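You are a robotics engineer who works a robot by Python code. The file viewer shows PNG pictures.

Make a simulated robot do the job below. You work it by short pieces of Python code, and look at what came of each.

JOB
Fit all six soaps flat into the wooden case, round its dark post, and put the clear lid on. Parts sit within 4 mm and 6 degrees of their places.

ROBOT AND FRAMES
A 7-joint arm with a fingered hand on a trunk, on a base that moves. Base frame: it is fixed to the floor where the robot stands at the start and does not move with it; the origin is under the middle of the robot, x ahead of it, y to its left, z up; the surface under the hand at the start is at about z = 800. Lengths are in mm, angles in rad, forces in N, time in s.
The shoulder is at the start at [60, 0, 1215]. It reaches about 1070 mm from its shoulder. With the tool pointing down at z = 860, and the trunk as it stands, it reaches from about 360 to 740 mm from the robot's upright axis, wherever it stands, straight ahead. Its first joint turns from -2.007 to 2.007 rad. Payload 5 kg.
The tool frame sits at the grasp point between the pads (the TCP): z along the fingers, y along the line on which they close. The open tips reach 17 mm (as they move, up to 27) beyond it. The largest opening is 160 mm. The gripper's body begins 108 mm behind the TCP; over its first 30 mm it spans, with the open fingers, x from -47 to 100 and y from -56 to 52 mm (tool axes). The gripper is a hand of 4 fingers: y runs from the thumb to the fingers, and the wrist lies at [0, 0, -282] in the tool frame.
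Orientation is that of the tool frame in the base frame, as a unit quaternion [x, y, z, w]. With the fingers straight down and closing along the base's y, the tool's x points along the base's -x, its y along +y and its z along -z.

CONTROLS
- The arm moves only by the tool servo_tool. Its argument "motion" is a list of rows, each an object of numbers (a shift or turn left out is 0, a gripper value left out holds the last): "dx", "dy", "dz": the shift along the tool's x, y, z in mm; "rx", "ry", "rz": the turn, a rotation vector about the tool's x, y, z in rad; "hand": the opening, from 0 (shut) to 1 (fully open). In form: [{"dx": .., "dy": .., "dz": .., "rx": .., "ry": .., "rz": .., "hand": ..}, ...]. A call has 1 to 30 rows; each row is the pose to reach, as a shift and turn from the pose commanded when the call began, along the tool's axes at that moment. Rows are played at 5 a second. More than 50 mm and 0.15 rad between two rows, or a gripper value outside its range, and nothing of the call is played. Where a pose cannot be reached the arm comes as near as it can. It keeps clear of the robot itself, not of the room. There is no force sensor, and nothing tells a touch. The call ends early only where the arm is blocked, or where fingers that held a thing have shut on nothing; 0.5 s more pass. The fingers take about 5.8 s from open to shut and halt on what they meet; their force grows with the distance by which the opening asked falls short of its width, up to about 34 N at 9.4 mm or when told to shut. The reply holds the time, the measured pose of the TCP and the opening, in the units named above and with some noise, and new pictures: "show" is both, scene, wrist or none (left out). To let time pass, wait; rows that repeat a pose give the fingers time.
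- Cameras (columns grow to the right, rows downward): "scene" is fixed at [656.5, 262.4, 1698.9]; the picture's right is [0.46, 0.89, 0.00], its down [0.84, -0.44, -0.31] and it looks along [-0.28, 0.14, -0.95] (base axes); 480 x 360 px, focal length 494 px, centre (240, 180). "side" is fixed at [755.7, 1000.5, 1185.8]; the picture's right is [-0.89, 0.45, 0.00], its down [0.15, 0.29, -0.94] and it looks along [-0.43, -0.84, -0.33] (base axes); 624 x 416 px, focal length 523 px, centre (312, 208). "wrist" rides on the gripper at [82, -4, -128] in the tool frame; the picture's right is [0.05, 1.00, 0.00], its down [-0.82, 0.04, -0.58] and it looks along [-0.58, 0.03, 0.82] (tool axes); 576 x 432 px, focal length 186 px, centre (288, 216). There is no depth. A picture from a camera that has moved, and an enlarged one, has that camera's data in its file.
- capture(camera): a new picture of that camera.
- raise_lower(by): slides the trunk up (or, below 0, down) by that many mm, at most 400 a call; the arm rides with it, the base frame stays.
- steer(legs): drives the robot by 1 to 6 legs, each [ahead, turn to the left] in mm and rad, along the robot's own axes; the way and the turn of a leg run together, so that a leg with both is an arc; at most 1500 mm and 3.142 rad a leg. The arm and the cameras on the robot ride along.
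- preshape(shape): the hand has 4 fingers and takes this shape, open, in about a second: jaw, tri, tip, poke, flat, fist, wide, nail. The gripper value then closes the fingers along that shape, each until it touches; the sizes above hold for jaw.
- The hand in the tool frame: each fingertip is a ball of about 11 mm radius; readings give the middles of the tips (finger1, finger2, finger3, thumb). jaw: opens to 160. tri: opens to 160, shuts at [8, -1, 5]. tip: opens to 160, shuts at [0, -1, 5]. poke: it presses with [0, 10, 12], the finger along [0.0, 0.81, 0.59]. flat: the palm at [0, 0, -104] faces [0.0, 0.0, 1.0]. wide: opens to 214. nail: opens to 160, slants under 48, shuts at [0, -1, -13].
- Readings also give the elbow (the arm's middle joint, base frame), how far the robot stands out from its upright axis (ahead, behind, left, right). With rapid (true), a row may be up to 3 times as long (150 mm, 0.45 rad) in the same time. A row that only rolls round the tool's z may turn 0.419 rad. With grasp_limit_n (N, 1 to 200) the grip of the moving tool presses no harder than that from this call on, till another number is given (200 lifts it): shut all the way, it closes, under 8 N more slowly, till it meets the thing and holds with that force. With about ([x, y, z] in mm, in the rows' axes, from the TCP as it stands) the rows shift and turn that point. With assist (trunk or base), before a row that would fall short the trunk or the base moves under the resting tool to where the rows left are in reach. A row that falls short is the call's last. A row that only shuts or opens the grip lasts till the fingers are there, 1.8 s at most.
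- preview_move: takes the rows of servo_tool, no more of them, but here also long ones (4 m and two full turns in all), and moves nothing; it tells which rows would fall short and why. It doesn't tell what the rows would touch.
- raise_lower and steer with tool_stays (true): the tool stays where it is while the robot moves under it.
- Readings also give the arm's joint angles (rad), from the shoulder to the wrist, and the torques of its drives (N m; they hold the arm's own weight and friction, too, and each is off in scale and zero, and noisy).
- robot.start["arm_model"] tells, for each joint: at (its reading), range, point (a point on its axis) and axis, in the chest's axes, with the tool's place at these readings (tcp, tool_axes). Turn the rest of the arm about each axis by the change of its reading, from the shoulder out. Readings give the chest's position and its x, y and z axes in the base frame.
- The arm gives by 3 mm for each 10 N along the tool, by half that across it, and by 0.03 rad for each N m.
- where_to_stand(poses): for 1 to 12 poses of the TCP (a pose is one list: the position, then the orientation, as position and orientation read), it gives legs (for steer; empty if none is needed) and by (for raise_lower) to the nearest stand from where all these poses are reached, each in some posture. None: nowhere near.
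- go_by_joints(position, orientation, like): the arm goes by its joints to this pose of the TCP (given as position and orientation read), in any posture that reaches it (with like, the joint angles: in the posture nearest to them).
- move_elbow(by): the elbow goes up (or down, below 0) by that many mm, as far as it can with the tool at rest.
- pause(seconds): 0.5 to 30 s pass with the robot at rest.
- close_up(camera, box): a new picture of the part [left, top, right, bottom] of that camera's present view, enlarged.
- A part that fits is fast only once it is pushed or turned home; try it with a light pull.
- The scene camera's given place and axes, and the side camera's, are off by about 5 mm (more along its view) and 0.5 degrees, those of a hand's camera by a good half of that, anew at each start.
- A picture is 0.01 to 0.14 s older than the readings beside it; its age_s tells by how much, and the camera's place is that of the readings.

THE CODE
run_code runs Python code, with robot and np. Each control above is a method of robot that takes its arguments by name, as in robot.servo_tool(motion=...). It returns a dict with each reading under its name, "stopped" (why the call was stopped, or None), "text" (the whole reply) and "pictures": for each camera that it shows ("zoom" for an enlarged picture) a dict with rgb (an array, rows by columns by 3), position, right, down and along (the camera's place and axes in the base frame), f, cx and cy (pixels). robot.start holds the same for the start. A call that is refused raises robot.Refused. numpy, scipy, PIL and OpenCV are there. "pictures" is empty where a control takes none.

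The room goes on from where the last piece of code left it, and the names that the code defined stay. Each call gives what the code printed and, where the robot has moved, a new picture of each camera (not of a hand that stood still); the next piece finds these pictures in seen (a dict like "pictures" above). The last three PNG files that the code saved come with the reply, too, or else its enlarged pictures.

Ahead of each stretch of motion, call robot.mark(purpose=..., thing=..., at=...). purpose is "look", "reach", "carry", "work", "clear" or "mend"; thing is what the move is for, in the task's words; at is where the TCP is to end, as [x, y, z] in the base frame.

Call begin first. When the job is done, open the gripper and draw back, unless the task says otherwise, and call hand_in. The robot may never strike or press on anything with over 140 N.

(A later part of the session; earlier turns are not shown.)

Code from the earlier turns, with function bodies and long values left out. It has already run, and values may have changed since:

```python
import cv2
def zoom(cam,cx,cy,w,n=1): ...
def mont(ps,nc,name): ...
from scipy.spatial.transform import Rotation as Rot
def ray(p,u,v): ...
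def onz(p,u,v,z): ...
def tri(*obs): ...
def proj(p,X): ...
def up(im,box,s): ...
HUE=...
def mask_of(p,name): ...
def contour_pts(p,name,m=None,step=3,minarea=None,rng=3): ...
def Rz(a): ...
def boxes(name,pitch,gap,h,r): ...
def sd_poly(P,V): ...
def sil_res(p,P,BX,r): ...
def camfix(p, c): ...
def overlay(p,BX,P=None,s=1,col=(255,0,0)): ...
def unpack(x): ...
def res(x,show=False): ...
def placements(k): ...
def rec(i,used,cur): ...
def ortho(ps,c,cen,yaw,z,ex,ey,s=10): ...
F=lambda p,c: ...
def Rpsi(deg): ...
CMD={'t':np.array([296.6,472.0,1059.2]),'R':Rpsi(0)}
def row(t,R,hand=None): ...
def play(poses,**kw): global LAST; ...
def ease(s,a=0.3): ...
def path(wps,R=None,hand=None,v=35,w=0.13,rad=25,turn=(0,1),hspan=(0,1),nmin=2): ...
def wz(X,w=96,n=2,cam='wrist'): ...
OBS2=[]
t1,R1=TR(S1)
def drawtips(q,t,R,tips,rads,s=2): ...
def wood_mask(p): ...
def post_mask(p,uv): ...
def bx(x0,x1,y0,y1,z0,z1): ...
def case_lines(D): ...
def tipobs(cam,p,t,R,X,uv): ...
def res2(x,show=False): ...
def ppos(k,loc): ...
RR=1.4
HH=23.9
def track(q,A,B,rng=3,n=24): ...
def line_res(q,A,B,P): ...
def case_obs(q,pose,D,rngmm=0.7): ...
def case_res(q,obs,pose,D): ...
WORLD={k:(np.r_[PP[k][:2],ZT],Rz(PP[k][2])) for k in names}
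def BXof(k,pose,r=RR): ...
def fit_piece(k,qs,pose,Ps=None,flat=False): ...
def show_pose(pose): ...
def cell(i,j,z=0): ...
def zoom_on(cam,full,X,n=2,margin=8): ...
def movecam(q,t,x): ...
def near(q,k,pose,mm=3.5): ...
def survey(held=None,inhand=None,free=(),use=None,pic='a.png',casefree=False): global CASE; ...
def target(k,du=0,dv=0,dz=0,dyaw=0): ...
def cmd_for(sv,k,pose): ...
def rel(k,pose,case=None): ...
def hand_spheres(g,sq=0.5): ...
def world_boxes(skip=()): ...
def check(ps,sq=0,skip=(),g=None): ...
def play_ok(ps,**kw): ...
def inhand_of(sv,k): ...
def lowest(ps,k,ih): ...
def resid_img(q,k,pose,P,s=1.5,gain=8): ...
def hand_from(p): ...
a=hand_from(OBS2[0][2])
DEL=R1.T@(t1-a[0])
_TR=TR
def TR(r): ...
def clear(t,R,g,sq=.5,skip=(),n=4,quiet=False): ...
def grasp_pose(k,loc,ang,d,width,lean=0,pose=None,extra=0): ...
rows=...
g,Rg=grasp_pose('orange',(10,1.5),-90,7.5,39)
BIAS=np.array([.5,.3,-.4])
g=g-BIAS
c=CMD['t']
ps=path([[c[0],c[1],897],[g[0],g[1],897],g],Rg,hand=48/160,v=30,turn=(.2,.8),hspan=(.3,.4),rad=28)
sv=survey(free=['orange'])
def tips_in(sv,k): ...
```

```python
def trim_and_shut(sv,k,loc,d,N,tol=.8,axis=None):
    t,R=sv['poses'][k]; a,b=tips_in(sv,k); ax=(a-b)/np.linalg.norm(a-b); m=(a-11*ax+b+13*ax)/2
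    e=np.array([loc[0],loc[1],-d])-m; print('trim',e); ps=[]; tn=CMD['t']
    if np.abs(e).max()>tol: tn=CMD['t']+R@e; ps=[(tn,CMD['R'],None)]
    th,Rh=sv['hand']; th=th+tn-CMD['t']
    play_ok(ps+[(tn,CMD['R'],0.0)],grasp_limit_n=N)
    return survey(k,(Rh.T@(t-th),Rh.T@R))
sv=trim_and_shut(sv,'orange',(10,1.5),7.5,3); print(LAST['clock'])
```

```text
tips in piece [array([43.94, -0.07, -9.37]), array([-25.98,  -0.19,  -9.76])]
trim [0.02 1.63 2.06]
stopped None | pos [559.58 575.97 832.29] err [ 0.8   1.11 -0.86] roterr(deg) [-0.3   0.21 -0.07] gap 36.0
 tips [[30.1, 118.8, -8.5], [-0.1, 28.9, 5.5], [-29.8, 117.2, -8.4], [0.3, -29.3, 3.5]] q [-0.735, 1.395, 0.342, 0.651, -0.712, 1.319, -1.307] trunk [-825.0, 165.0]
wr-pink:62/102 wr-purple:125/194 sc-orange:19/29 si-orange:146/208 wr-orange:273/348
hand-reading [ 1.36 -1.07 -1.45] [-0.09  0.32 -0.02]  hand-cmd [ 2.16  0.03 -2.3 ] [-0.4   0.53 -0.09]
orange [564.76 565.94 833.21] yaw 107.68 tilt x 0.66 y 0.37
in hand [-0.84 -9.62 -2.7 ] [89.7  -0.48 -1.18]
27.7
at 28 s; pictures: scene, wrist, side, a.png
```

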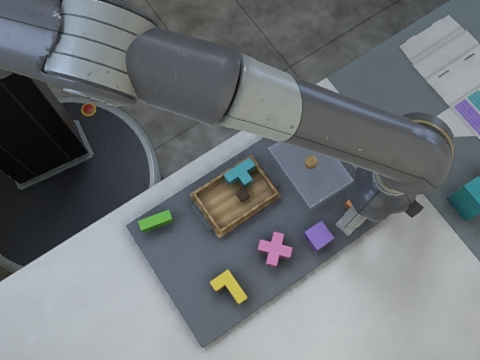

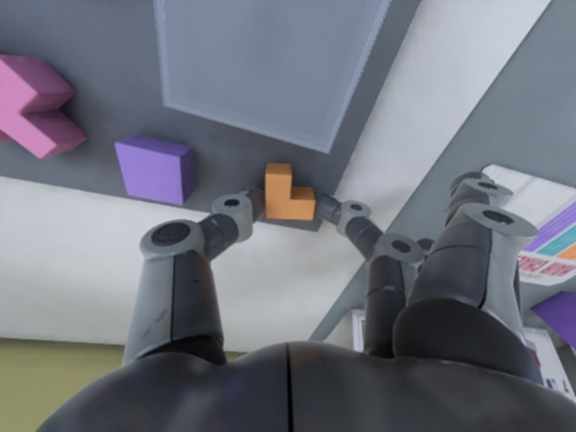

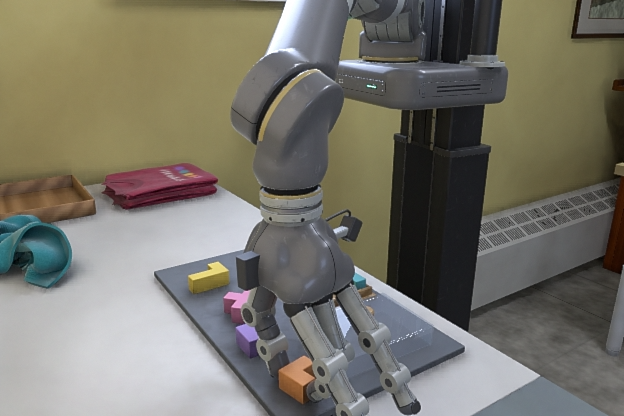

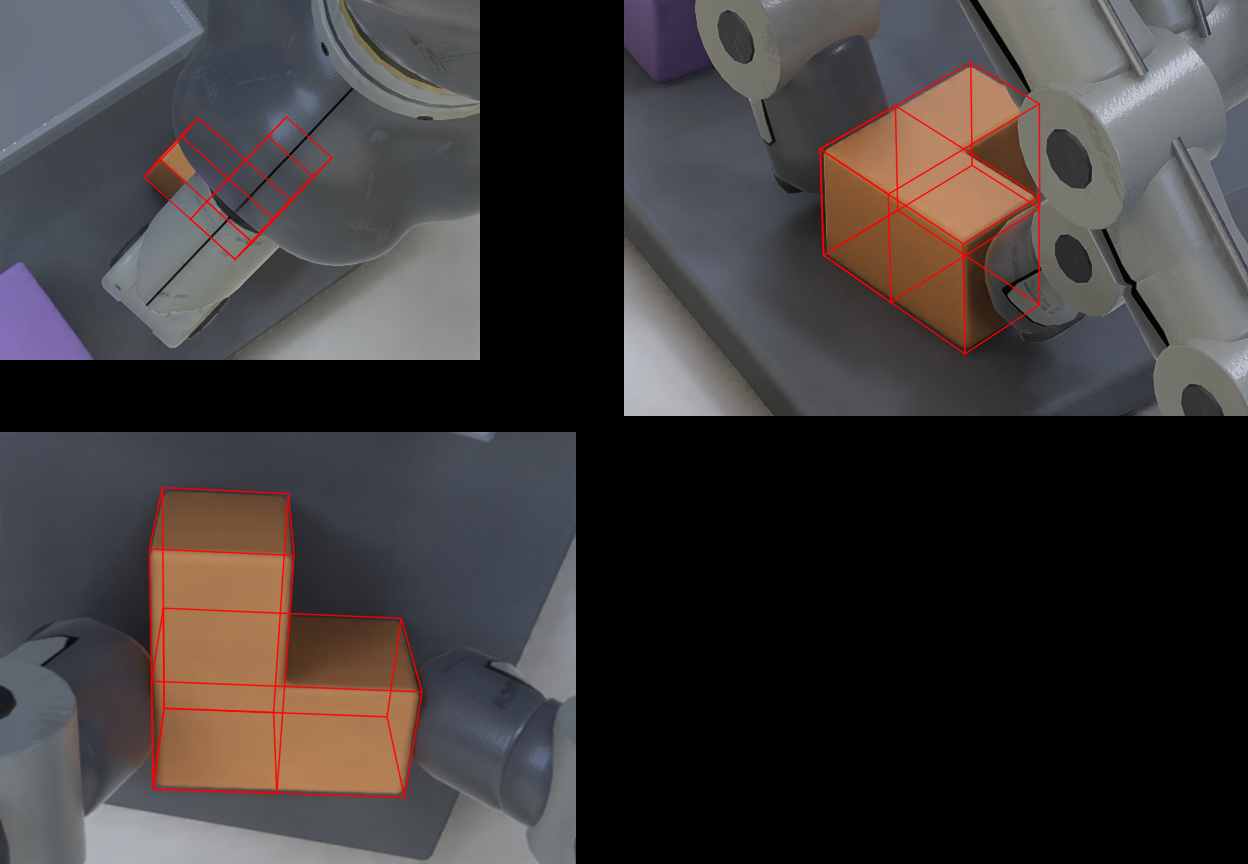

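```python
def sil_edges(q,k,pose,mm,occl=()):
    """edge points near the predicted outline (for a soap whose colour is like the wood's)"""
    H,W=q['rgb'].shape[:2]; B=BXof(k,pose); dep=(pose[0]-q['position'])@q['along']; rp=RR*q['f']/dep
    m=np.zeros((H,W),np.uint8)
    for b in B: cv2.fillConvexPoly(m,(cv2.convexHull((proj(q,b)-.5).astype(np.float32))[:,0]*16).astype(np.int32),1,8,4)
    m=(cv2.distanceTransform(1-m,cv2.DIST_L2,5)<=rp).astype(np.uint8)
    return contour_pts(q,k,m,rng=max(2,mm*q['f']/dep))
_near=near
MM=[1.2]
def near(q,k,pose,mm=3.5):
    if k=='orange': return sil_edges(q,k,pose,MM[0])
    return _near(q,k,pose,mm)
def cmd_far(sv,pose,bias=(.7,.7,-.7),rb=(-.2,0,-.2)):
    ti,Ri=sv['inhand']; Rn=pose[1]@Ri.T
    return pose[0]-Rn@ti-np.array(bias),Rot.from_rotvec(-np.radians(rb)).as_matrix()@Rn
tH,RH=cmd_far(sv,target('orange',1.5,1.5,17))
robot.mark(purpose='carry',thing='orange corner-shaped soap',at=[float(v) for v in tH-[1.5,1.5,10]])
c=CMD['t']; ps=path([[c[0],c[1],882],[tH[0],tH[1],880],tH],RH,v=26,turn=(.15,.88),rad=22)
lowest(ps,'orange',sv['inhand']); assert check(ps,1.2,['orange'],36)>1
r=play_ok(ps); print(r['clock'])
sv=survey('orange',sv['inhand'],casefree=True); rel('orange',sv['poses']['orange'],sv['case'])
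```

```text
lowest over rim [-16.7, -12.4, -5.3, 4.6, 17.3, 28.7, 30.6, 30.5, 30.5, 30.4, 30.3, 30.2, 30.0, 29.9, 29.8, 29.7, 29.6, 29.5, 29.2, 26.3, 18.4, 11.3, 7.1, 5.7]
24 rows; least room (5.5, 'tnail-1', 'mat')
stopped None | pos [415.97 329.46 855.79] err [ 0.58  1.44 -0.6 ] roterr(deg) [-0.43 -0.18 -0.26] gap 34.3
 tips [[29.5, 110.6, -4.7], [-0.9, 29.3, 6.5], [-29.4, 110.2, -5.7], [0.3, -29.3, 3.5]] q [-0.759, 0.714, -0.007, 2.011, -0.134, 0.461, 0.527] trunk [-825.0, 165.0]
33.0
wr-green:89/102 wr-teal:114/165 wr-yellow:43/48 wr-pink:86/183 wr-purple:56/107 sc-orange:26/144 si-orange:143/181 wr-orange:281/351 wr-post:52/104 sc-case:60/60 sc-case:89/91 si-case:165/168 wr-case:22/29 wr-case:84/86 wr-case:24/36 wr-case:86/93
hand-reading [-0.64 -1.19 -0.16] [-0.2  -0.06 -0.  ]  hand-cmd [-0.06  0.25 -0.76] [-0.62 -0.23 -0.26]
case moved [-0.   -0.04] -0.0431515534309286
orange [406.32 326.21 857.63] yaw 6.88 tilt x -0.81 y 1.35
in hand [-0.92 -9.16 -2.22] [89.63 -0.66 -2.8 ]
orange off its place (u,v,z) [ 1.2   1.11 16.45] turn (u,v,z) deg [-0.64  1.44 -0.08]
at 33 s; pictures: scene, wrist, side, a.png
```

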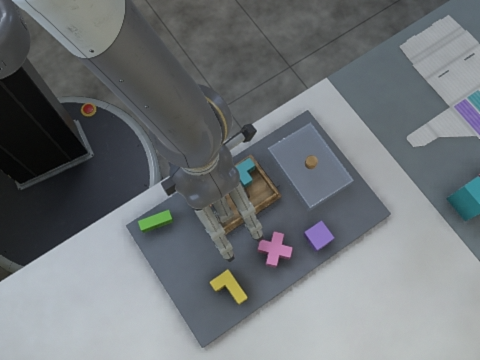

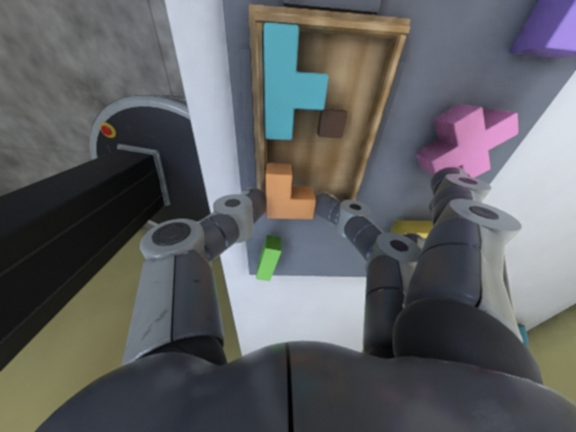

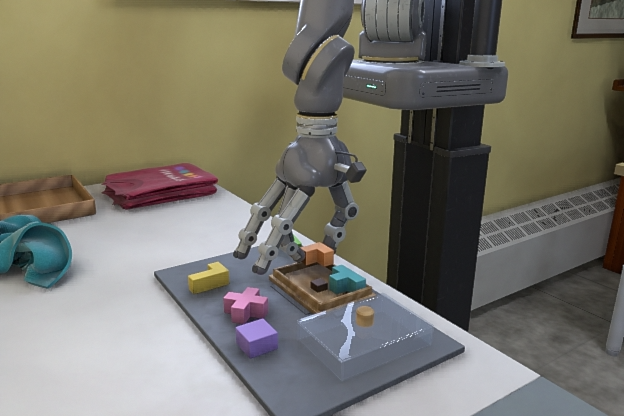

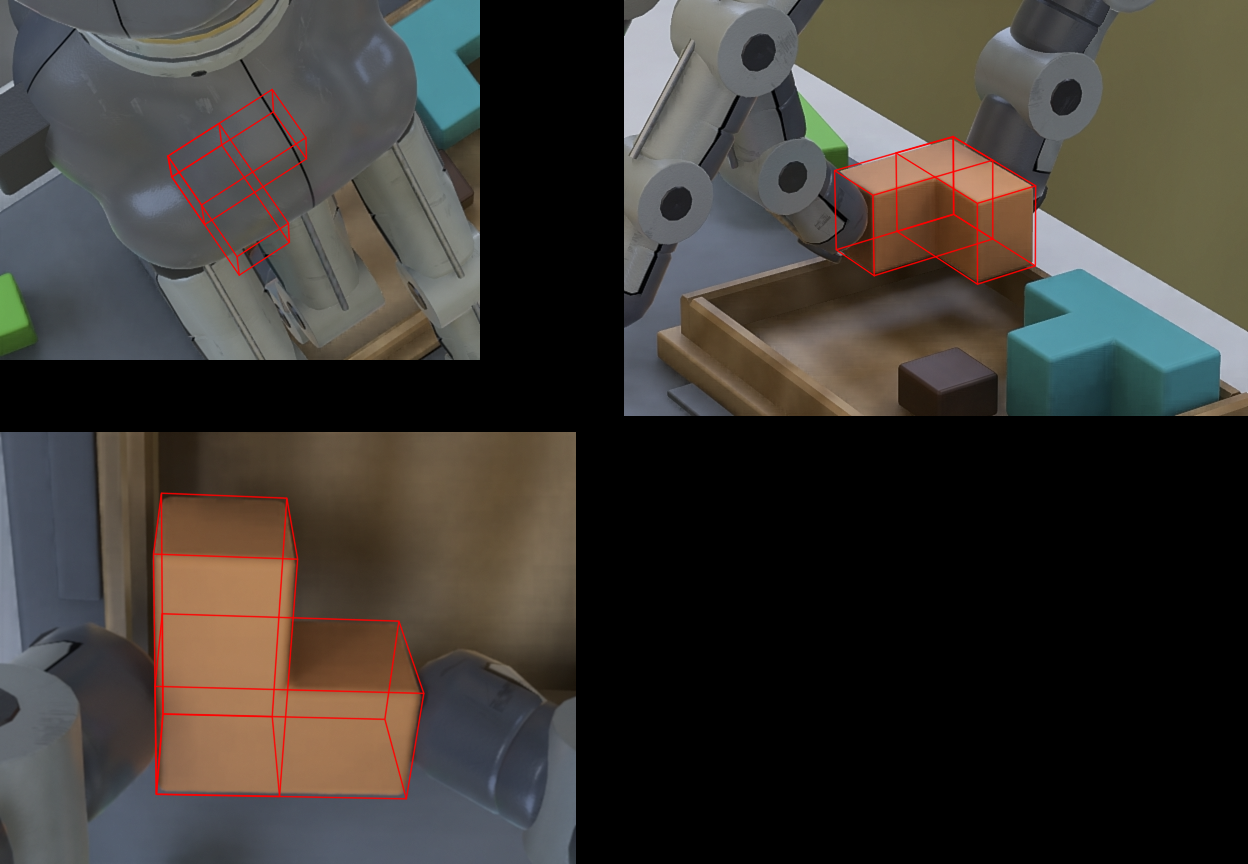

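```python
CASE=sv['case'].copy()
ps=[(*cmd_for(sv,'orange',target('orange',*a)),None) for a in [(1.1,1.1,14.5),(1,1,11),(.6,.6,8),(-.6,-.6,7.6)]]
check(ps,1,['orange'],35)
r=play_ok(ps)
sv=survey('orange',sv['inhand'],casefree=True); d,e=rel('orange',sv['poses']['orange'],sv['case'])
```

```text
4 rows; least room (1.3, 'thumb', 'wall')
stopped None | pos [415.15 326.36 848.8 ] err [1.29 0.21 1.01] roterr(deg) [-0.25  0.1  -0.36] gap 34.3
 tips [[29.5, 110.6, -4.7], [-0.9, 29.3, 6.5], [-29.4, 110.2, -5.7], [0.3, -29.3, 3.5]] q [-0.756, 0.721, -0.007, 2.037, -0.117, 0.389, 0.545] trunk [-825.0, 165.0]
wr-green:92/106 wr-teal:101/181 wr-yellow:39/42 wr-pink:82/219 wr-purple:53/101 sc-orange:30/142 si-orange:139/180 wr-orange:276/348 wr-post:59/107 sc-case:60/60 sc-case:86/89 si-case:151/157 wr-case:27/28 wr-case:83/86 wr-case:22/33 wr-case:79/87
hand-reading [-0.43  0.5  -0.95] [-0.1  -0.08  0.02]  hand-cmd [0.86 0.71 0.06] [-0.36  0.02 -0.34]
case moved [ 0.01 -0.04] 0.004727597221505085
orange [405.69 324.72 849.58] yaw 6.84 tilt x 0.36 y 0.35
in hand [-0.97 -9.15 -2.17] [89.6  -0.56 -2.88]
orange off its place (u,v,z) [ 0.38 -0.25  8.4 ] turn (u,v,z) deg [ 0.4   0.3  -0.12]
at 34 s; pictures: scene, wrist, side, a.png
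```

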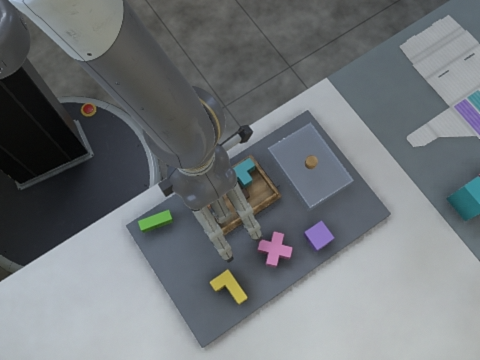

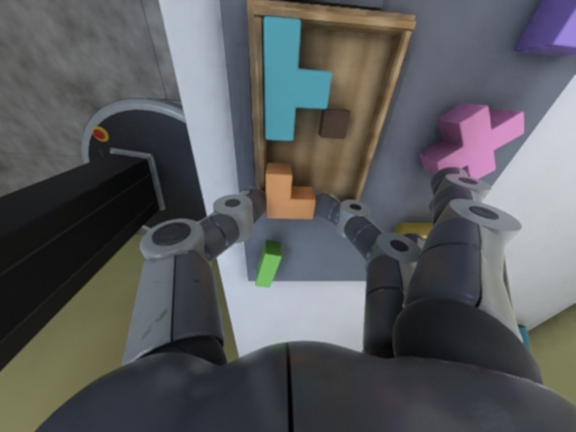

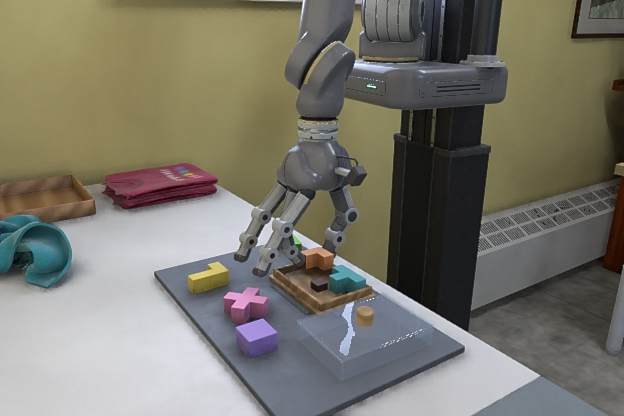

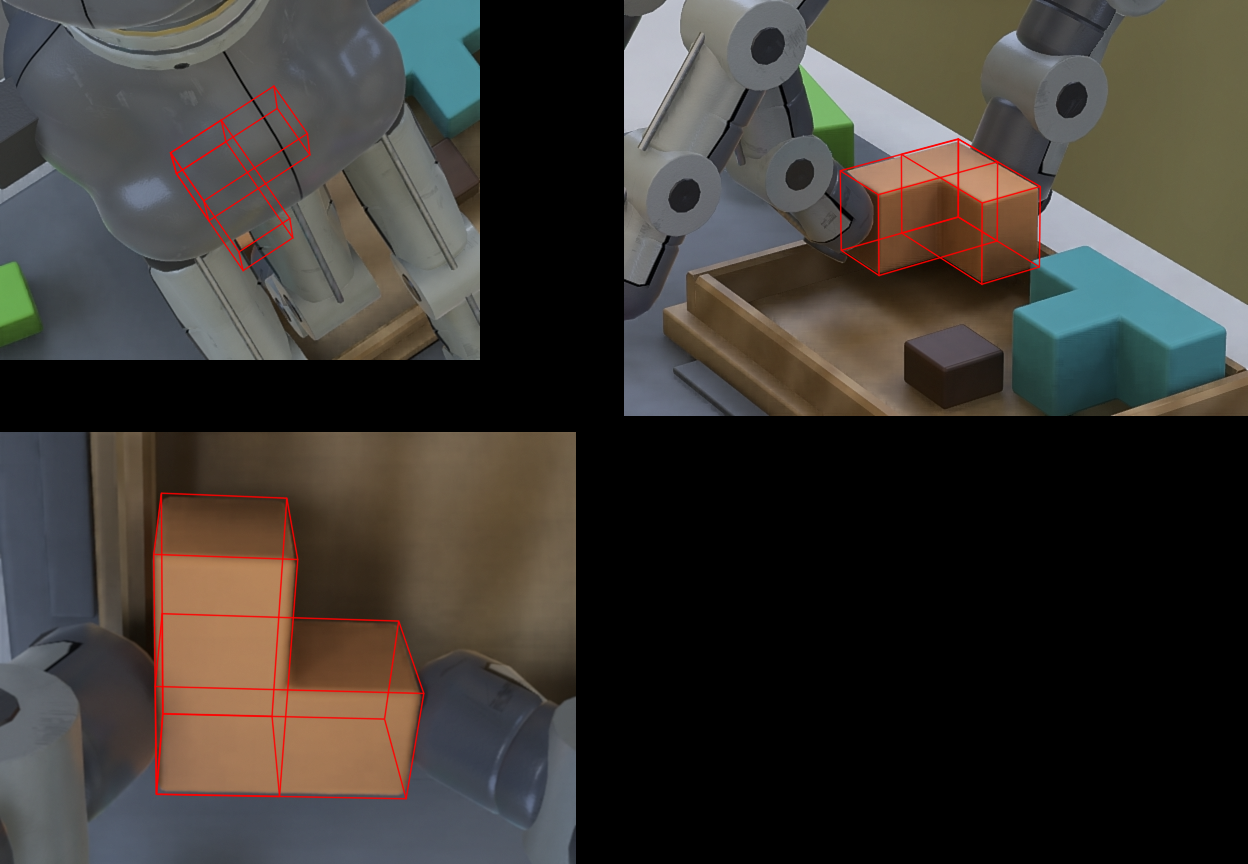

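```python
Rc=Rz(CASE[3]); t=CMD['t']+Rc@[-1.2,-.6,-1.7]
r=play_ok([(t,CMD['R'],None)])
robot.mark(purpose='clear',thing='orange corner-shaped soap',at=[float(v) for v in t])
r=play_ok([(t,CMD['R'],46/160)])
WORLD['orange']=target('orange',-.3,-.3); MM[0]=1.6
sv=survey(free=['orange'],casefree=True); rel('orange',sv['poses']['orange'],sv['case'])
```

```text
stopped None | pos [413.73 326.03 846.62] err [0.98 0.62 0.53] roterr(deg) [-0.09 -0.01 -0.33] gap 34.3
 tips [[29.5, 110.6, -4.7], [-0.9, 29.3, 6.5], [-29.4, 110.2, -5.7], [0.3, -29.3, 3.5]] q [-0.757, 0.723, -0.007, 2.042, -0.115, 0.382, 0.548] trunk [-825.0, 165.0]
stopped None | pos [413.42 326.03 846.91] err [0.68 0.62 0.83] roterr(deg) [-0.09  0.   -0.32] gap 44.6
 tips [[29.9, 120.1, -10.8], [0.3, 33.3, 6.8], [-30.4, 124.5, -13.9], [0.2, -35.5, 3.9]] q [-0.757, 0.723, -0.007, 2.042, -0.115, 0.382, 0.548] trunk [-825.0, 165.0]
wr-green:97/106 wr-teal:95/185 wr-yellow:34/38 wr-pink:90/208 wr-purple:43/93 sc-orange:29/142 si-orange:111/179 wr-orange:267/335 wr-post:64/116 sc-case:64/64 sc-case:87/89 si-case:158/164 wr-case:25/32 wr-case:81/85 wr-case:21/32 wr-case:81/87
hand-reading [-0.62 -0.13 -0.95] [-0.23  0.01  0.  ]  hand-cmd [ 0.06  0.49 -0.12] [-0.32  0.01 -0.32]
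case moved [-0.06 -0.05] -0.038817138007690516
orange [404.06 324.19 841.34] yaw 7.01 tilt x -0.06 y -0.44
orange off its place (u,v,z) [-1.18 -0.6   0.16] turn (u,v,z) deg [-0.11 -0.43  0.1 ]
at 36 s; pictures: scene, wrist, side, a.png
```

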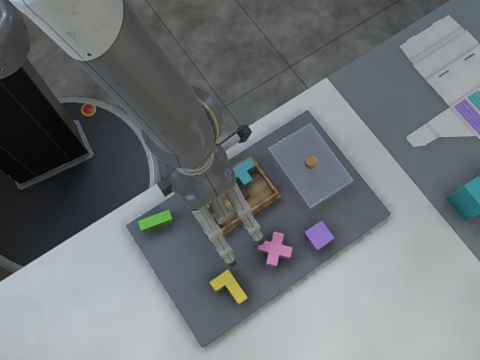

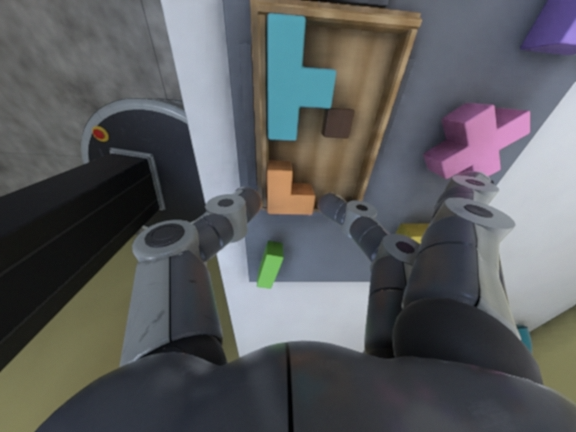

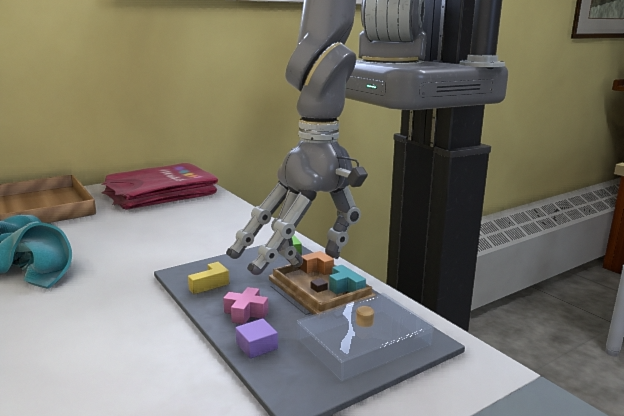

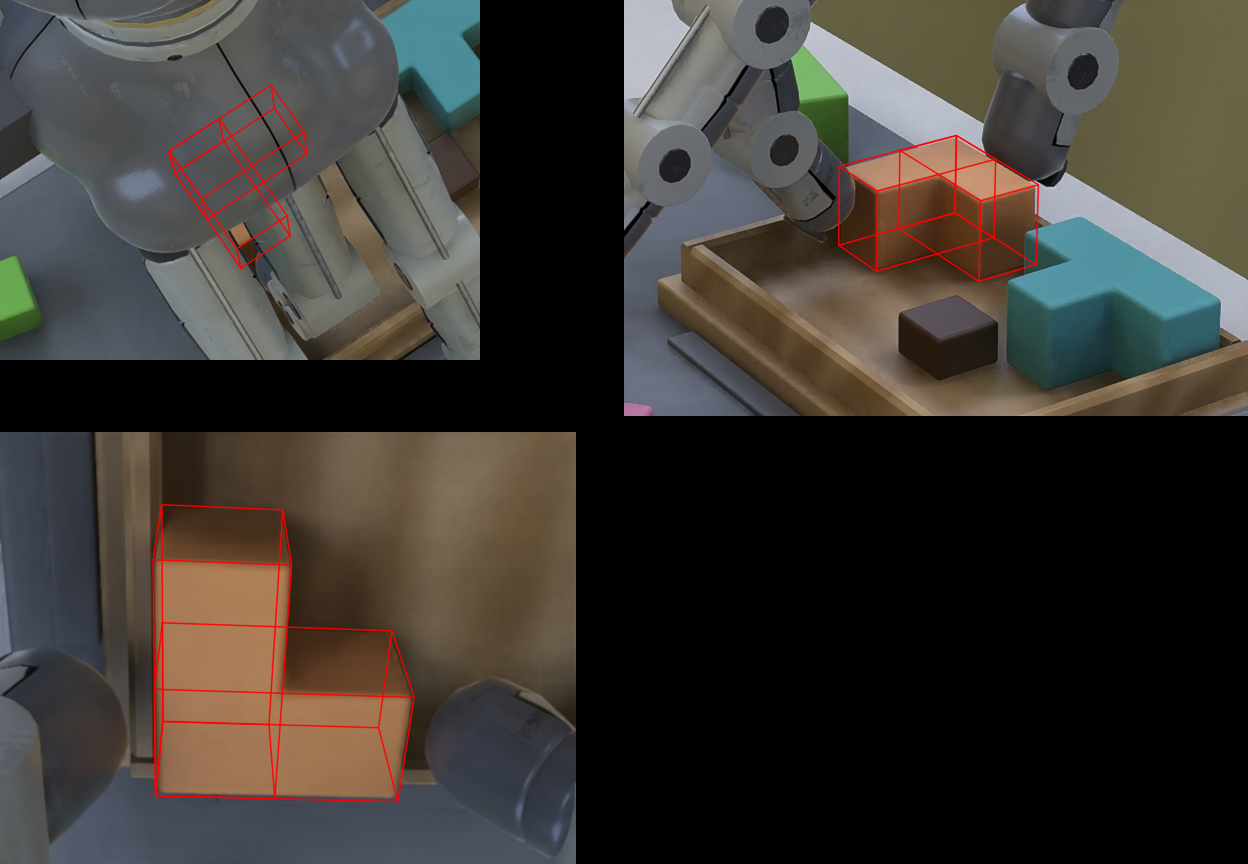

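```python
def flat(pose,z):
    R=pose[1]; t=pose[0]+R@[0,0,-12]; return np.r_[t[:2],z],Rz(np.arctan2(R[1,0],R[0,0]))
CASE=sv['case'].copy(); ZP=CASE[2]+HH; WORLD['orange']=flat(sv['poses']['orange'],ZP); MM[0]=1.2
g,Rg=grasp_pose('green',(2.5,0),180,7,19); clear(g,Rg,29,0); clear(g,Rg,15,1.3,['green'])
g=g-np.array([.4,.3,-.3]); c=CMD['t']
ps=path([[c[0],c[1],880],[g[0],g[1],876],g],Rg,hand=29/160,v=22,turn=(.3,.75),hspan=(.3,.68),rad=18)
assert check(ps)>0.5
gp=grasp_pose('green',(2.5,0),180,7,19,0,target('green',0,0,7))
print(robot.preview_move(motion=[row(*p) for p in ps]+[row(g+[0,0,50],Rg),row(gp[0]+[0,0,35],gp[1]),row(*gp)])['text'])
robot.mark(purpose='reach',thing='green bar soap',at=[float(v) for v in g])
r=play_ok(ps)
sv=survey(free=['green']); tips_in(sv,'green')
```

```text
[(2.7, 'tnail-1', 'mat'), (2.7, 'tnail1', 'mat'), (3.4, 'thumb', 'mat'), (4.2, 'finger', 'green')]
[(3.1, 'tnail-1', 'mat'), (3.1, 'tnail1', 'mat'), (3.8, 'thumb', 'mat'), (4.1, 'fnail-1', 'mat')]
11 rows; least room (1.9, 'finger', 'orange')
every row is in reach
fingertips at the last pose, as now bent (base frame): [[480.0, 315.0, 865.0], [440.0, 396.0, 842.0], [421.0, 305.0, 868.0], [432.0, 466.0, 841.0]]
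stopped None | pos [408.93 227.34 832.77] err [ 1.97 -0.71  1.29] roterr(deg) [-0.28 -0.03  0.02] gap 30.5
 tips [[29.8, 125.3, -14.5], [0.1, 23.6, 5.3], [-30.4, 123.1, -12.5], [0.2, -27.5, 4.8]] q [-0.681, 0.693, -0.079, 2.222, -0.023, 0.22, 0.642] trunk [-825.0, 165.0]
si-green:73/131 wr-green:176/292 wr-yellow:122/164 wr-orange:93/186 wr-case:30/47 wr-case:57/57
hand-reading [-1.32  0.51 -0.55] [ 0.02 -0.12 -0.07]  hand-cmd [ 0.65 -0.2   0.74] [-0.25 -0.15 -0.05]
green [407.56 226.29 833.34] yaw 83.56 tilt x 0.10 y -2.34
tips in piece [array([  1.56, -23.54,  -6.68]), array([ 1.41, 27.59, -5.65])]
at 39 s; pictures: scene, wrist, side, a.png
```

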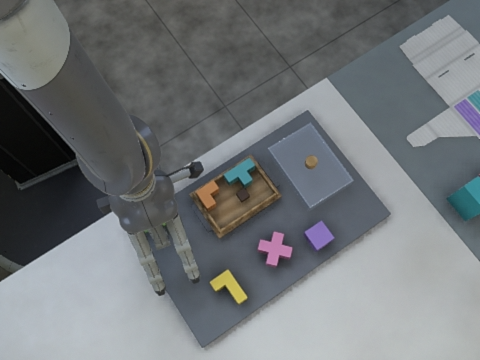

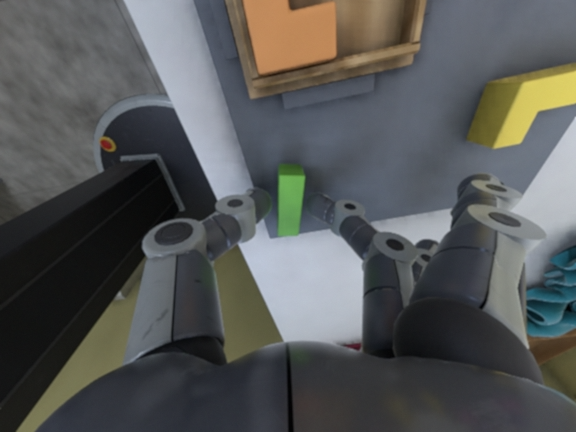

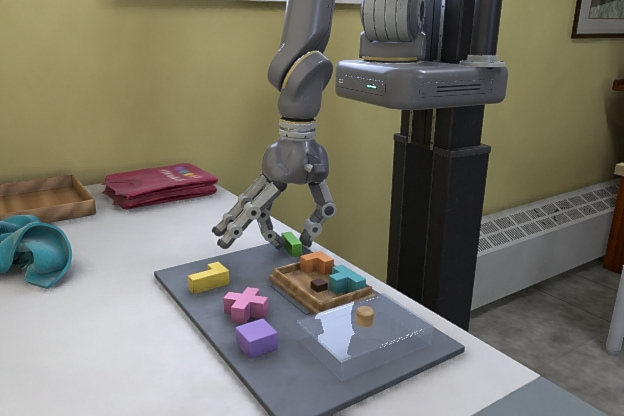

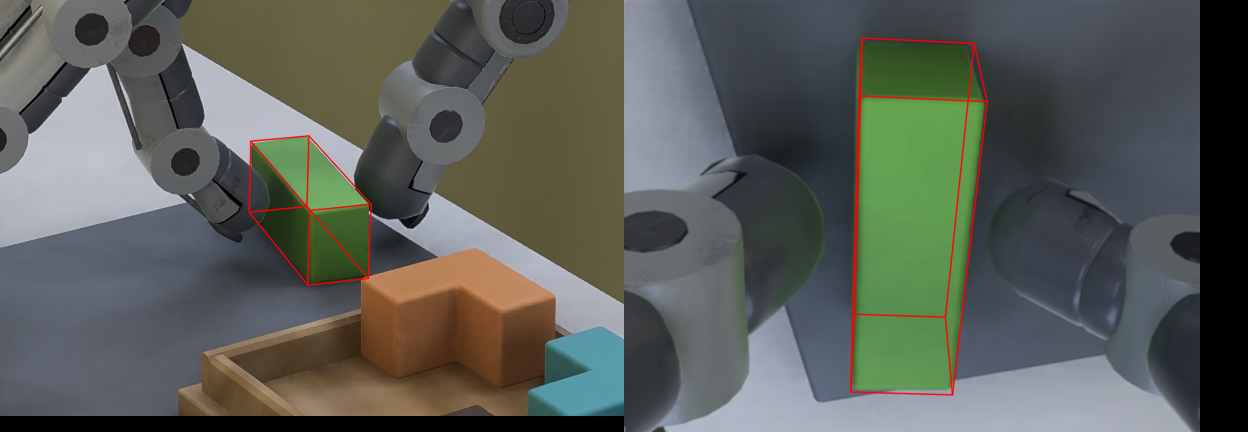

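```python
q=[o for o in sv['ob'] if o[0]=='wrist' and o[1]=='green'][0][2]
print(cv2.cvtColor(q['rgb'],cv2.COLOR_RGB2HSV)[200,222:244].T)
import inspect
_cp=contour_pts
def contour_pts(p,name,m=None,step=3,minarea=None,rng=3):
    if name in ('post','orange'): return _cp(p,name,m,step,minarea,rng)
    if m is None: m=mask_of(p,name)
    im=p['rgb'].astype(float); y=im.mean(2,keepdims=True); o=dict(p); o['rgb']=im-0.75*y
    return _cp(o,name,m,step,minarea,rng)
HUE['green']=(38,75,55)
sv=survey(free=['green']); tips_in(sv,'green')
mont([resid_img(q,k,sv['poses'][k],P,1.3) for cam,k,q,P in sv['ob']][:4],2,'b.png')
```

```text
[[106 105 105 104 101 100  90  71  61  58  55  53  53  53  53  53  54  55  55  55  55  54]
 [ 73  70  70  76  73  70  59  64  70  87 111 127 132 134 135 132 127 122 117 119 118 120]
 [ 59  58  58  57  56  55  52  64  76  82  85  92 106 122 132 137 143 148 152 154 156 157]]
si-green:106/135 wr-green:242/336 wr-yellow:122/164 wr-orange:92/186 wr-case:35/47 wr-case:57/57
hand-reading [-1.26  0.5  -0.19] [-0.21 -0.1  -0.04]  hand-cmd [ 0.71 -0.21  1.1 ] [-0.49 -0.13 -0.02]
green [407.79 226.06 833.27] yaw 83.70 tilt x 0.23 y -0.11
tips in piece [array([  1.73, -23.6 ,  -5.32]), array([ 1.67, 27.53, -6.29])]
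at 39 s; pictures: a.png, b.png
```

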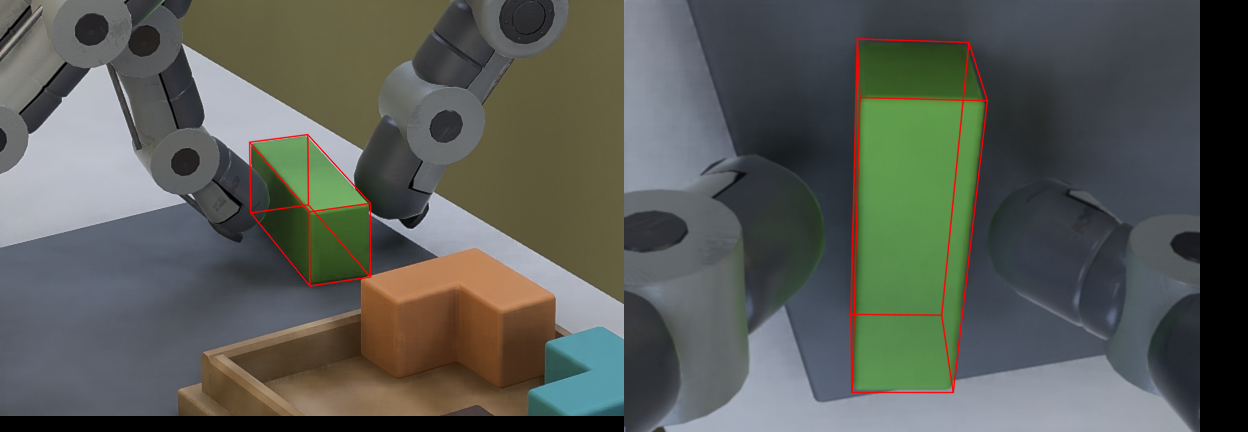

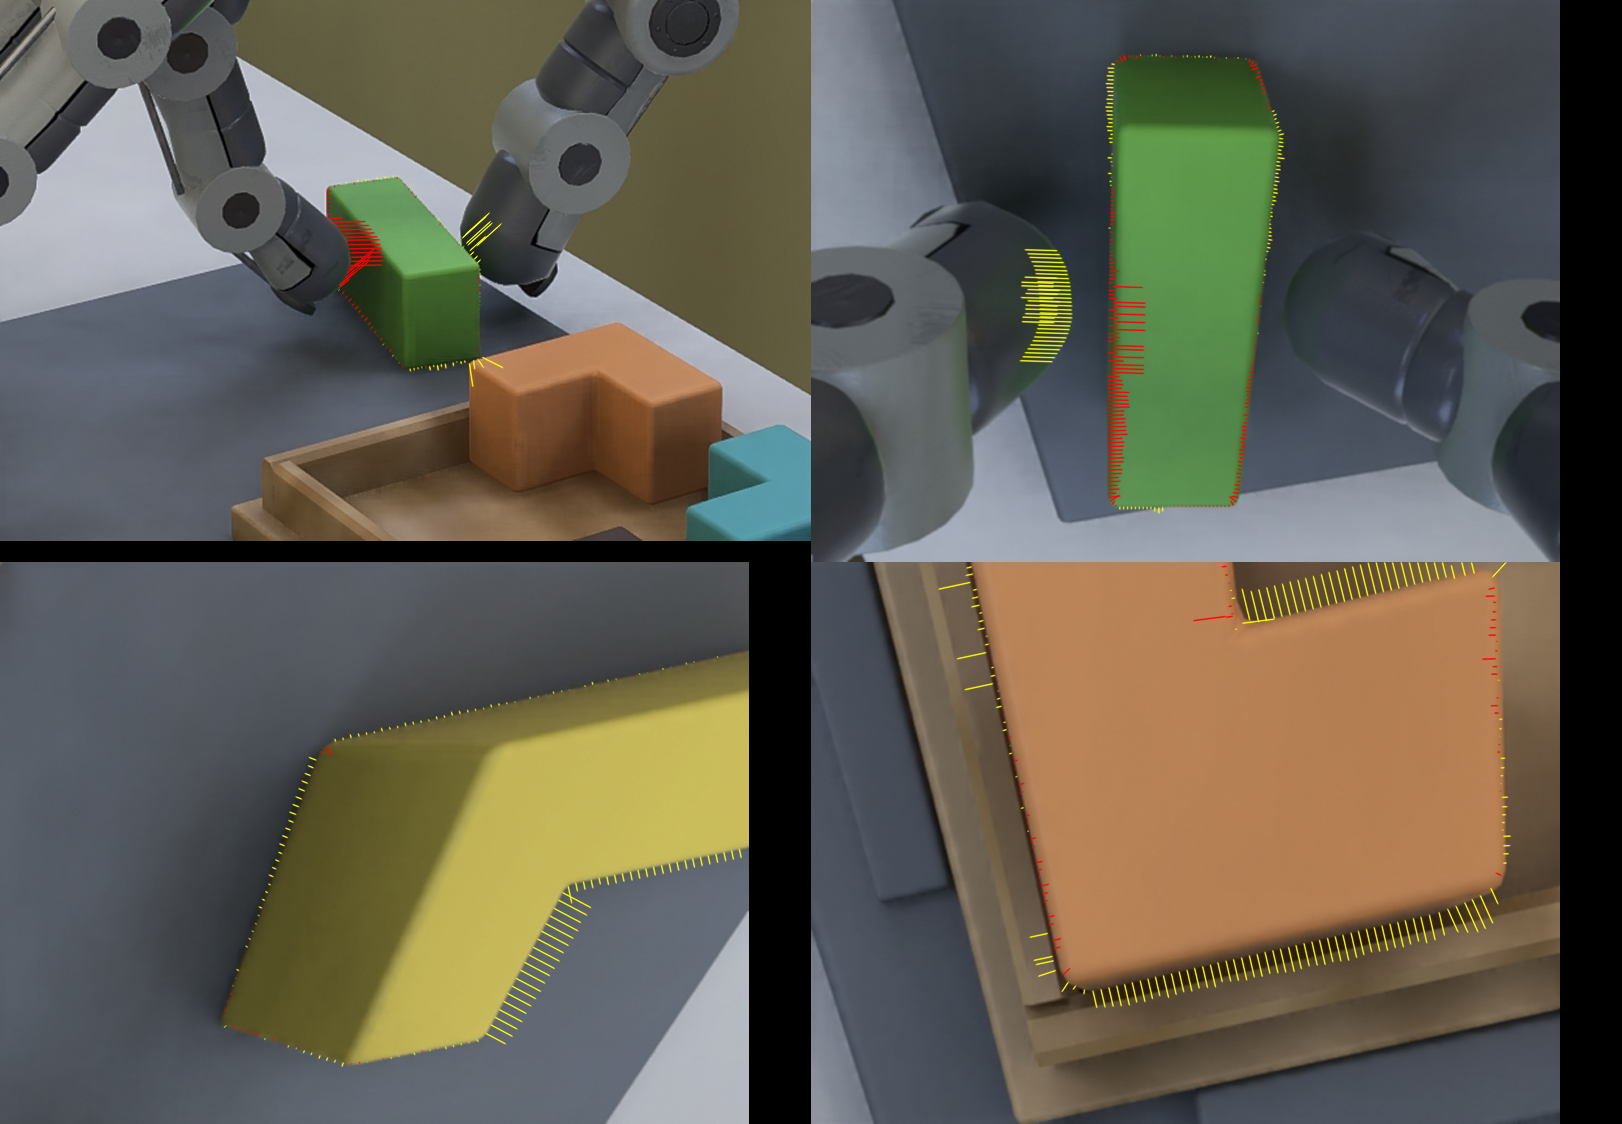

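```python
sv=trim_and_shut(sv,'green',(2.5,0),6.8,3); print(LAST['clock'])
```

```text
tips in piece [array([  1.73, -23.6 ,  -5.32]), array([ 1.67, 27.53, -6.29])]
trim [ 0.8  -0.97 -1.01]
stopped None | pos [410.22 228.76 831.69] err [2.2  0.02 1.22] roterr(deg) [-0.36 -0.08  0.  ] gap 18.6
 tips [[29.9, 119.2, -10.1], [-0.1, 16.8, 5.8], [-29.6, 116.1, -7.6], [1.0, -22.8, 4.2]] q [-0.681, 0.696, -0.079, 2.218, -0.021, 0.216, 0.644] trunk [-825.0, 165.0]
si-green:91/118 wr-green:218/358 wr-yellow:130/177 wr-orange:80/192 wr-case:3/38 wr-case:49/52
hand-reading [-1.38  0.07 -0.91] [ 0.48  0.27 -0.13]  hand-cmd [0.82 0.08 0.31] [ 0.12  0.19 -0.12]
green [407.61 226.14 833.65] yaw 83.44 tilt x 0.53 y -0.38
in hand [-2.8  -0.77 -2.92] [179.79   0.47  -2.71]
40.0
at 40 s; pictures: scene, wrist, side, a.png
```

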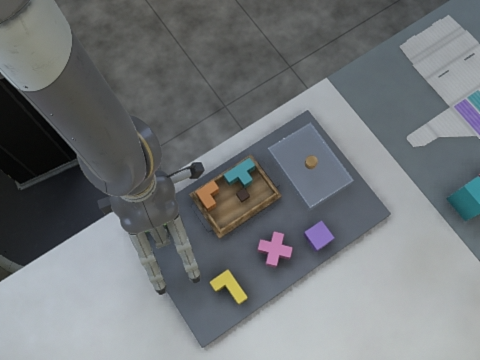

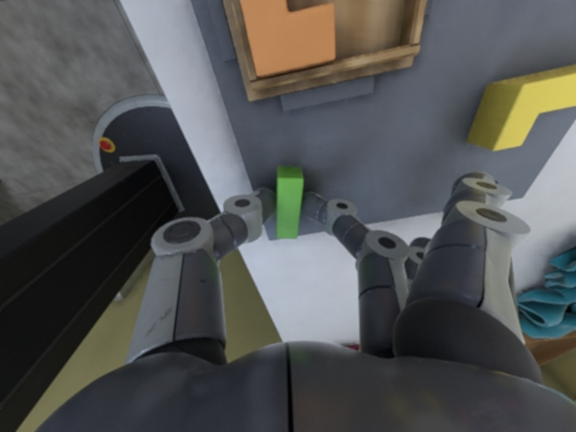

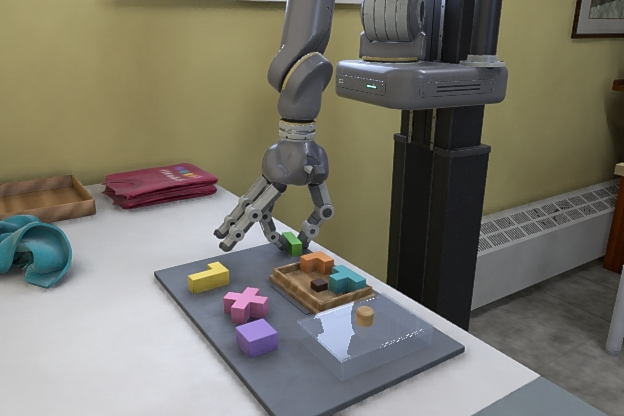

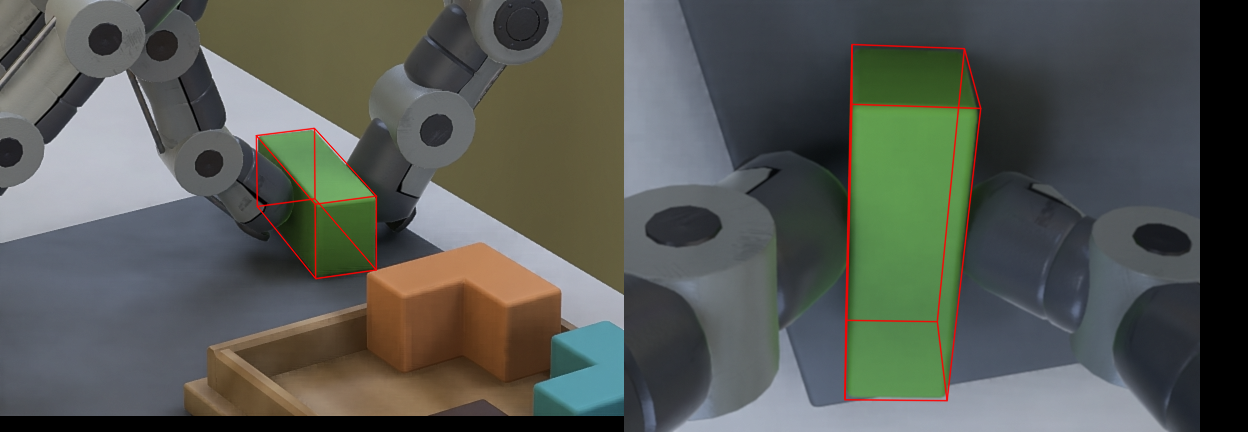

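```python
tH,RH=cmd_far(sv,target('green',2.2,1.8,17),bias=(.5,.4,-.2),rb=(-.3,0,0))
robot.mark(purpose='carry',thing='green bar soap',at=[float(v) for v in tH-[2,2,10]])
c=CMD['t']; ps=path([[c[0],c[1],884],[tH[0],tH[1],884],tH],RH,v=26,turn=(.15,.82),rad=20)
lowest(ps,'green',sv['inhand']); assert check(ps,1.2,['green'],16)>1
r=play_ok(ps); print(r['clock'])
sv=survey('green',sv['inhand'],casefree=True); rel('green',sv['poses']['green'],sv['case'])
```

```text
lowest over rim [-18.6, -13.7, -5.6, 5.7, 20.2, 32.4, 33.4, 33.4, 33.5, 33.5, 33.5, 33.5, 33.6, 33.6, 33.6, 29.7, 19.7, 11.6, 6.8, 5.1]
20 rows; least room (2.9, 'tnail-1', 'mat')
stopped None | pos [436.78 430.9  855.64] err [-0.4   0.79  0.16] roterr(deg) [-0.09 -0.29 -0.08] gap 17.4
 tips [[30.1, 110.3, -4.4], [0.4, 18.4, 6.2], [-30.5, 111.7, -5.6], [-1.4, -21.3, 3.5]] q [-1.171, 0.92, -0.417, 1.649, 0.255, 0.822, 1.763] trunk [-825.0, 165.0]
44.4
sc-green:37/47 si-green:129/154 wr-green:221/313 wr-teal:57/64 wr-yellow:87/160 wr-pink:98/164 wr-purple:59/70 wr-orange:13/134 wr-post:5/37 sc-case:18/31 sc-case:16/29 si-case:17/30 wr-case:1/4 wr-case:0/0 wr-case:5/6 wr-case:8/9
hand-reading [1.95 0.53 0.  ] [ 0.06 -0.07  0.02]  hand-cmd [1.55 1.32 0.16] [-0.04 -0.36 -0.06]
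case moved [-0.77  5.21] -18.7826699322875
green [435.8  431.17 857.92] yaw 6.99 tilt x 1.35 y -0.28
in hand [-2.94 -0.   -2.27] [179.93   0.51  -3.8 ]
green off its place (u,v,z) [-12.35  -1.67  16.74] turn (u,v,z) deg [ 1.37 -0.22 18.85]
at 44 s; pictures: scene, wrist, side, a.png
```

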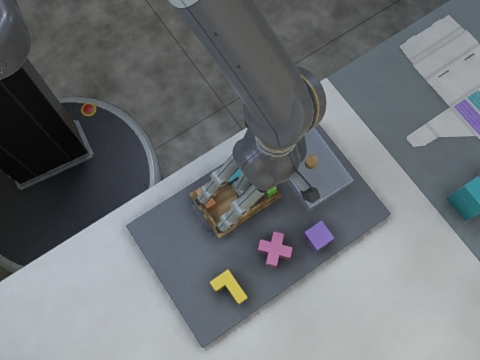

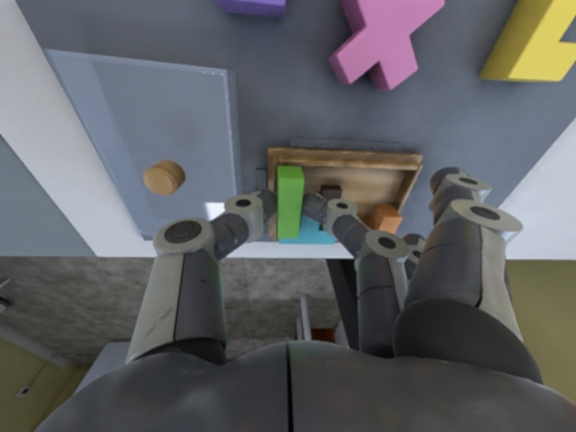

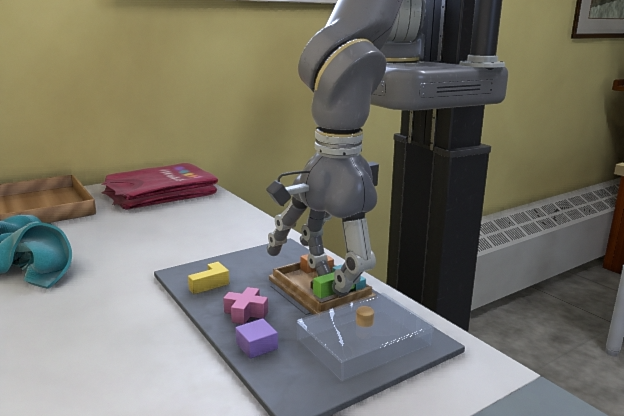

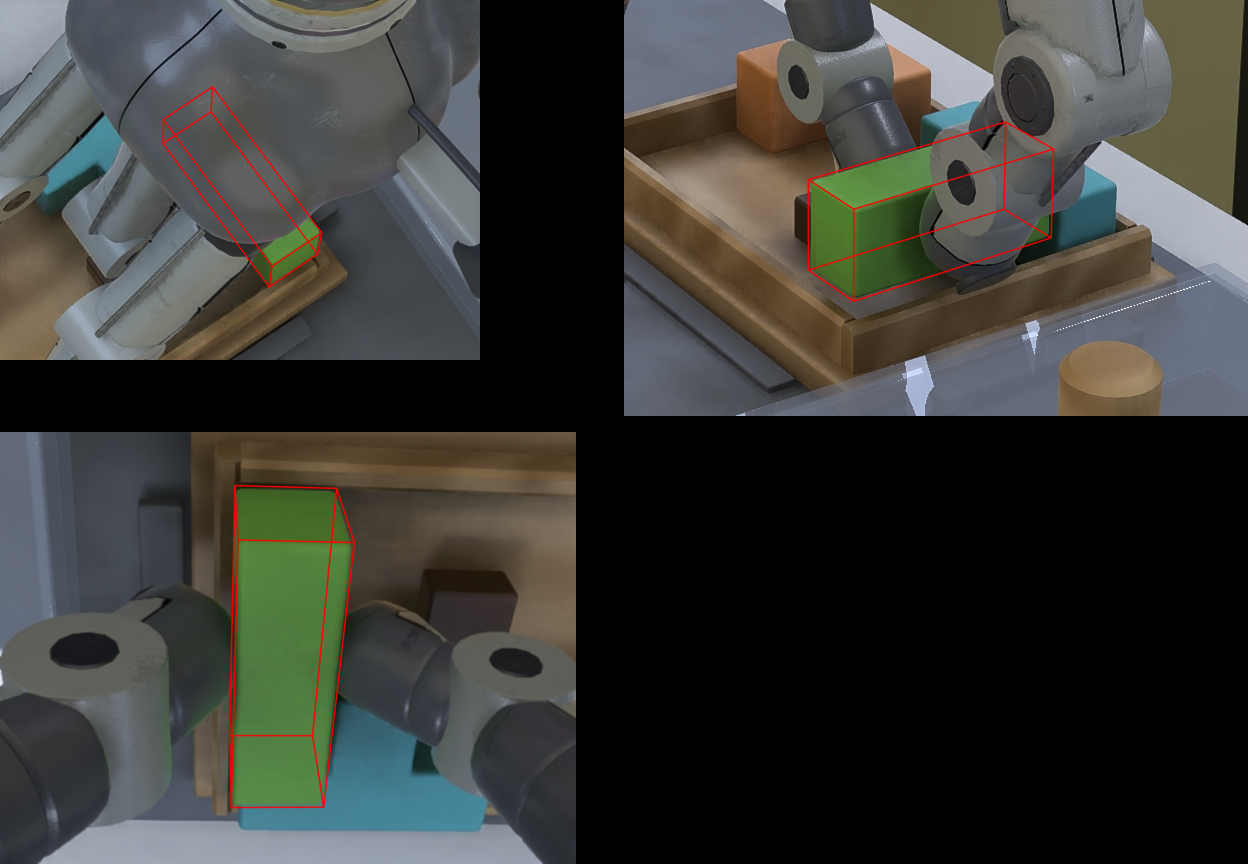

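```python
USE=['teal','green','yellow','pink','purple']
sv=survey('green',sv['inhand'],casefree=True,use=USE); rel('green',sv['poses']['green'],sv['case'])
```

```text
sc-green:37/46 si-green:127/154 wr-green:235/348 wr-teal:59/64 wr-yellow:85/160 wr-pink:98/164 wr-purple:61/70 sc-case:61/64 sc-case:50/51 si-case:154/155 wr-case:18/18 wr-case:10/10 wr-case:67/67 wr-case:50/50
hand-reading [1.96 0.49 0.  ] [ 0.05 -0.07  0.04]  hand-cmd [1.56 1.28 0.16] [-0.04 -0.36 -0.05]
case moved [-0.02  0.06] 0.0058019837452682795
green [435.82 431.12 857.94] yaw 7.03 tilt x 1.36 y -0.17
in hand [-2.93  0.01 -2.29] [179.95   0.41  -3.83]
green off its place (u,v,z) [ 3.23  1.67 16.75] turn (u,v,z) deg [ 1.33 -0.33  0.11]
at 44 s; pictures: a.png
```

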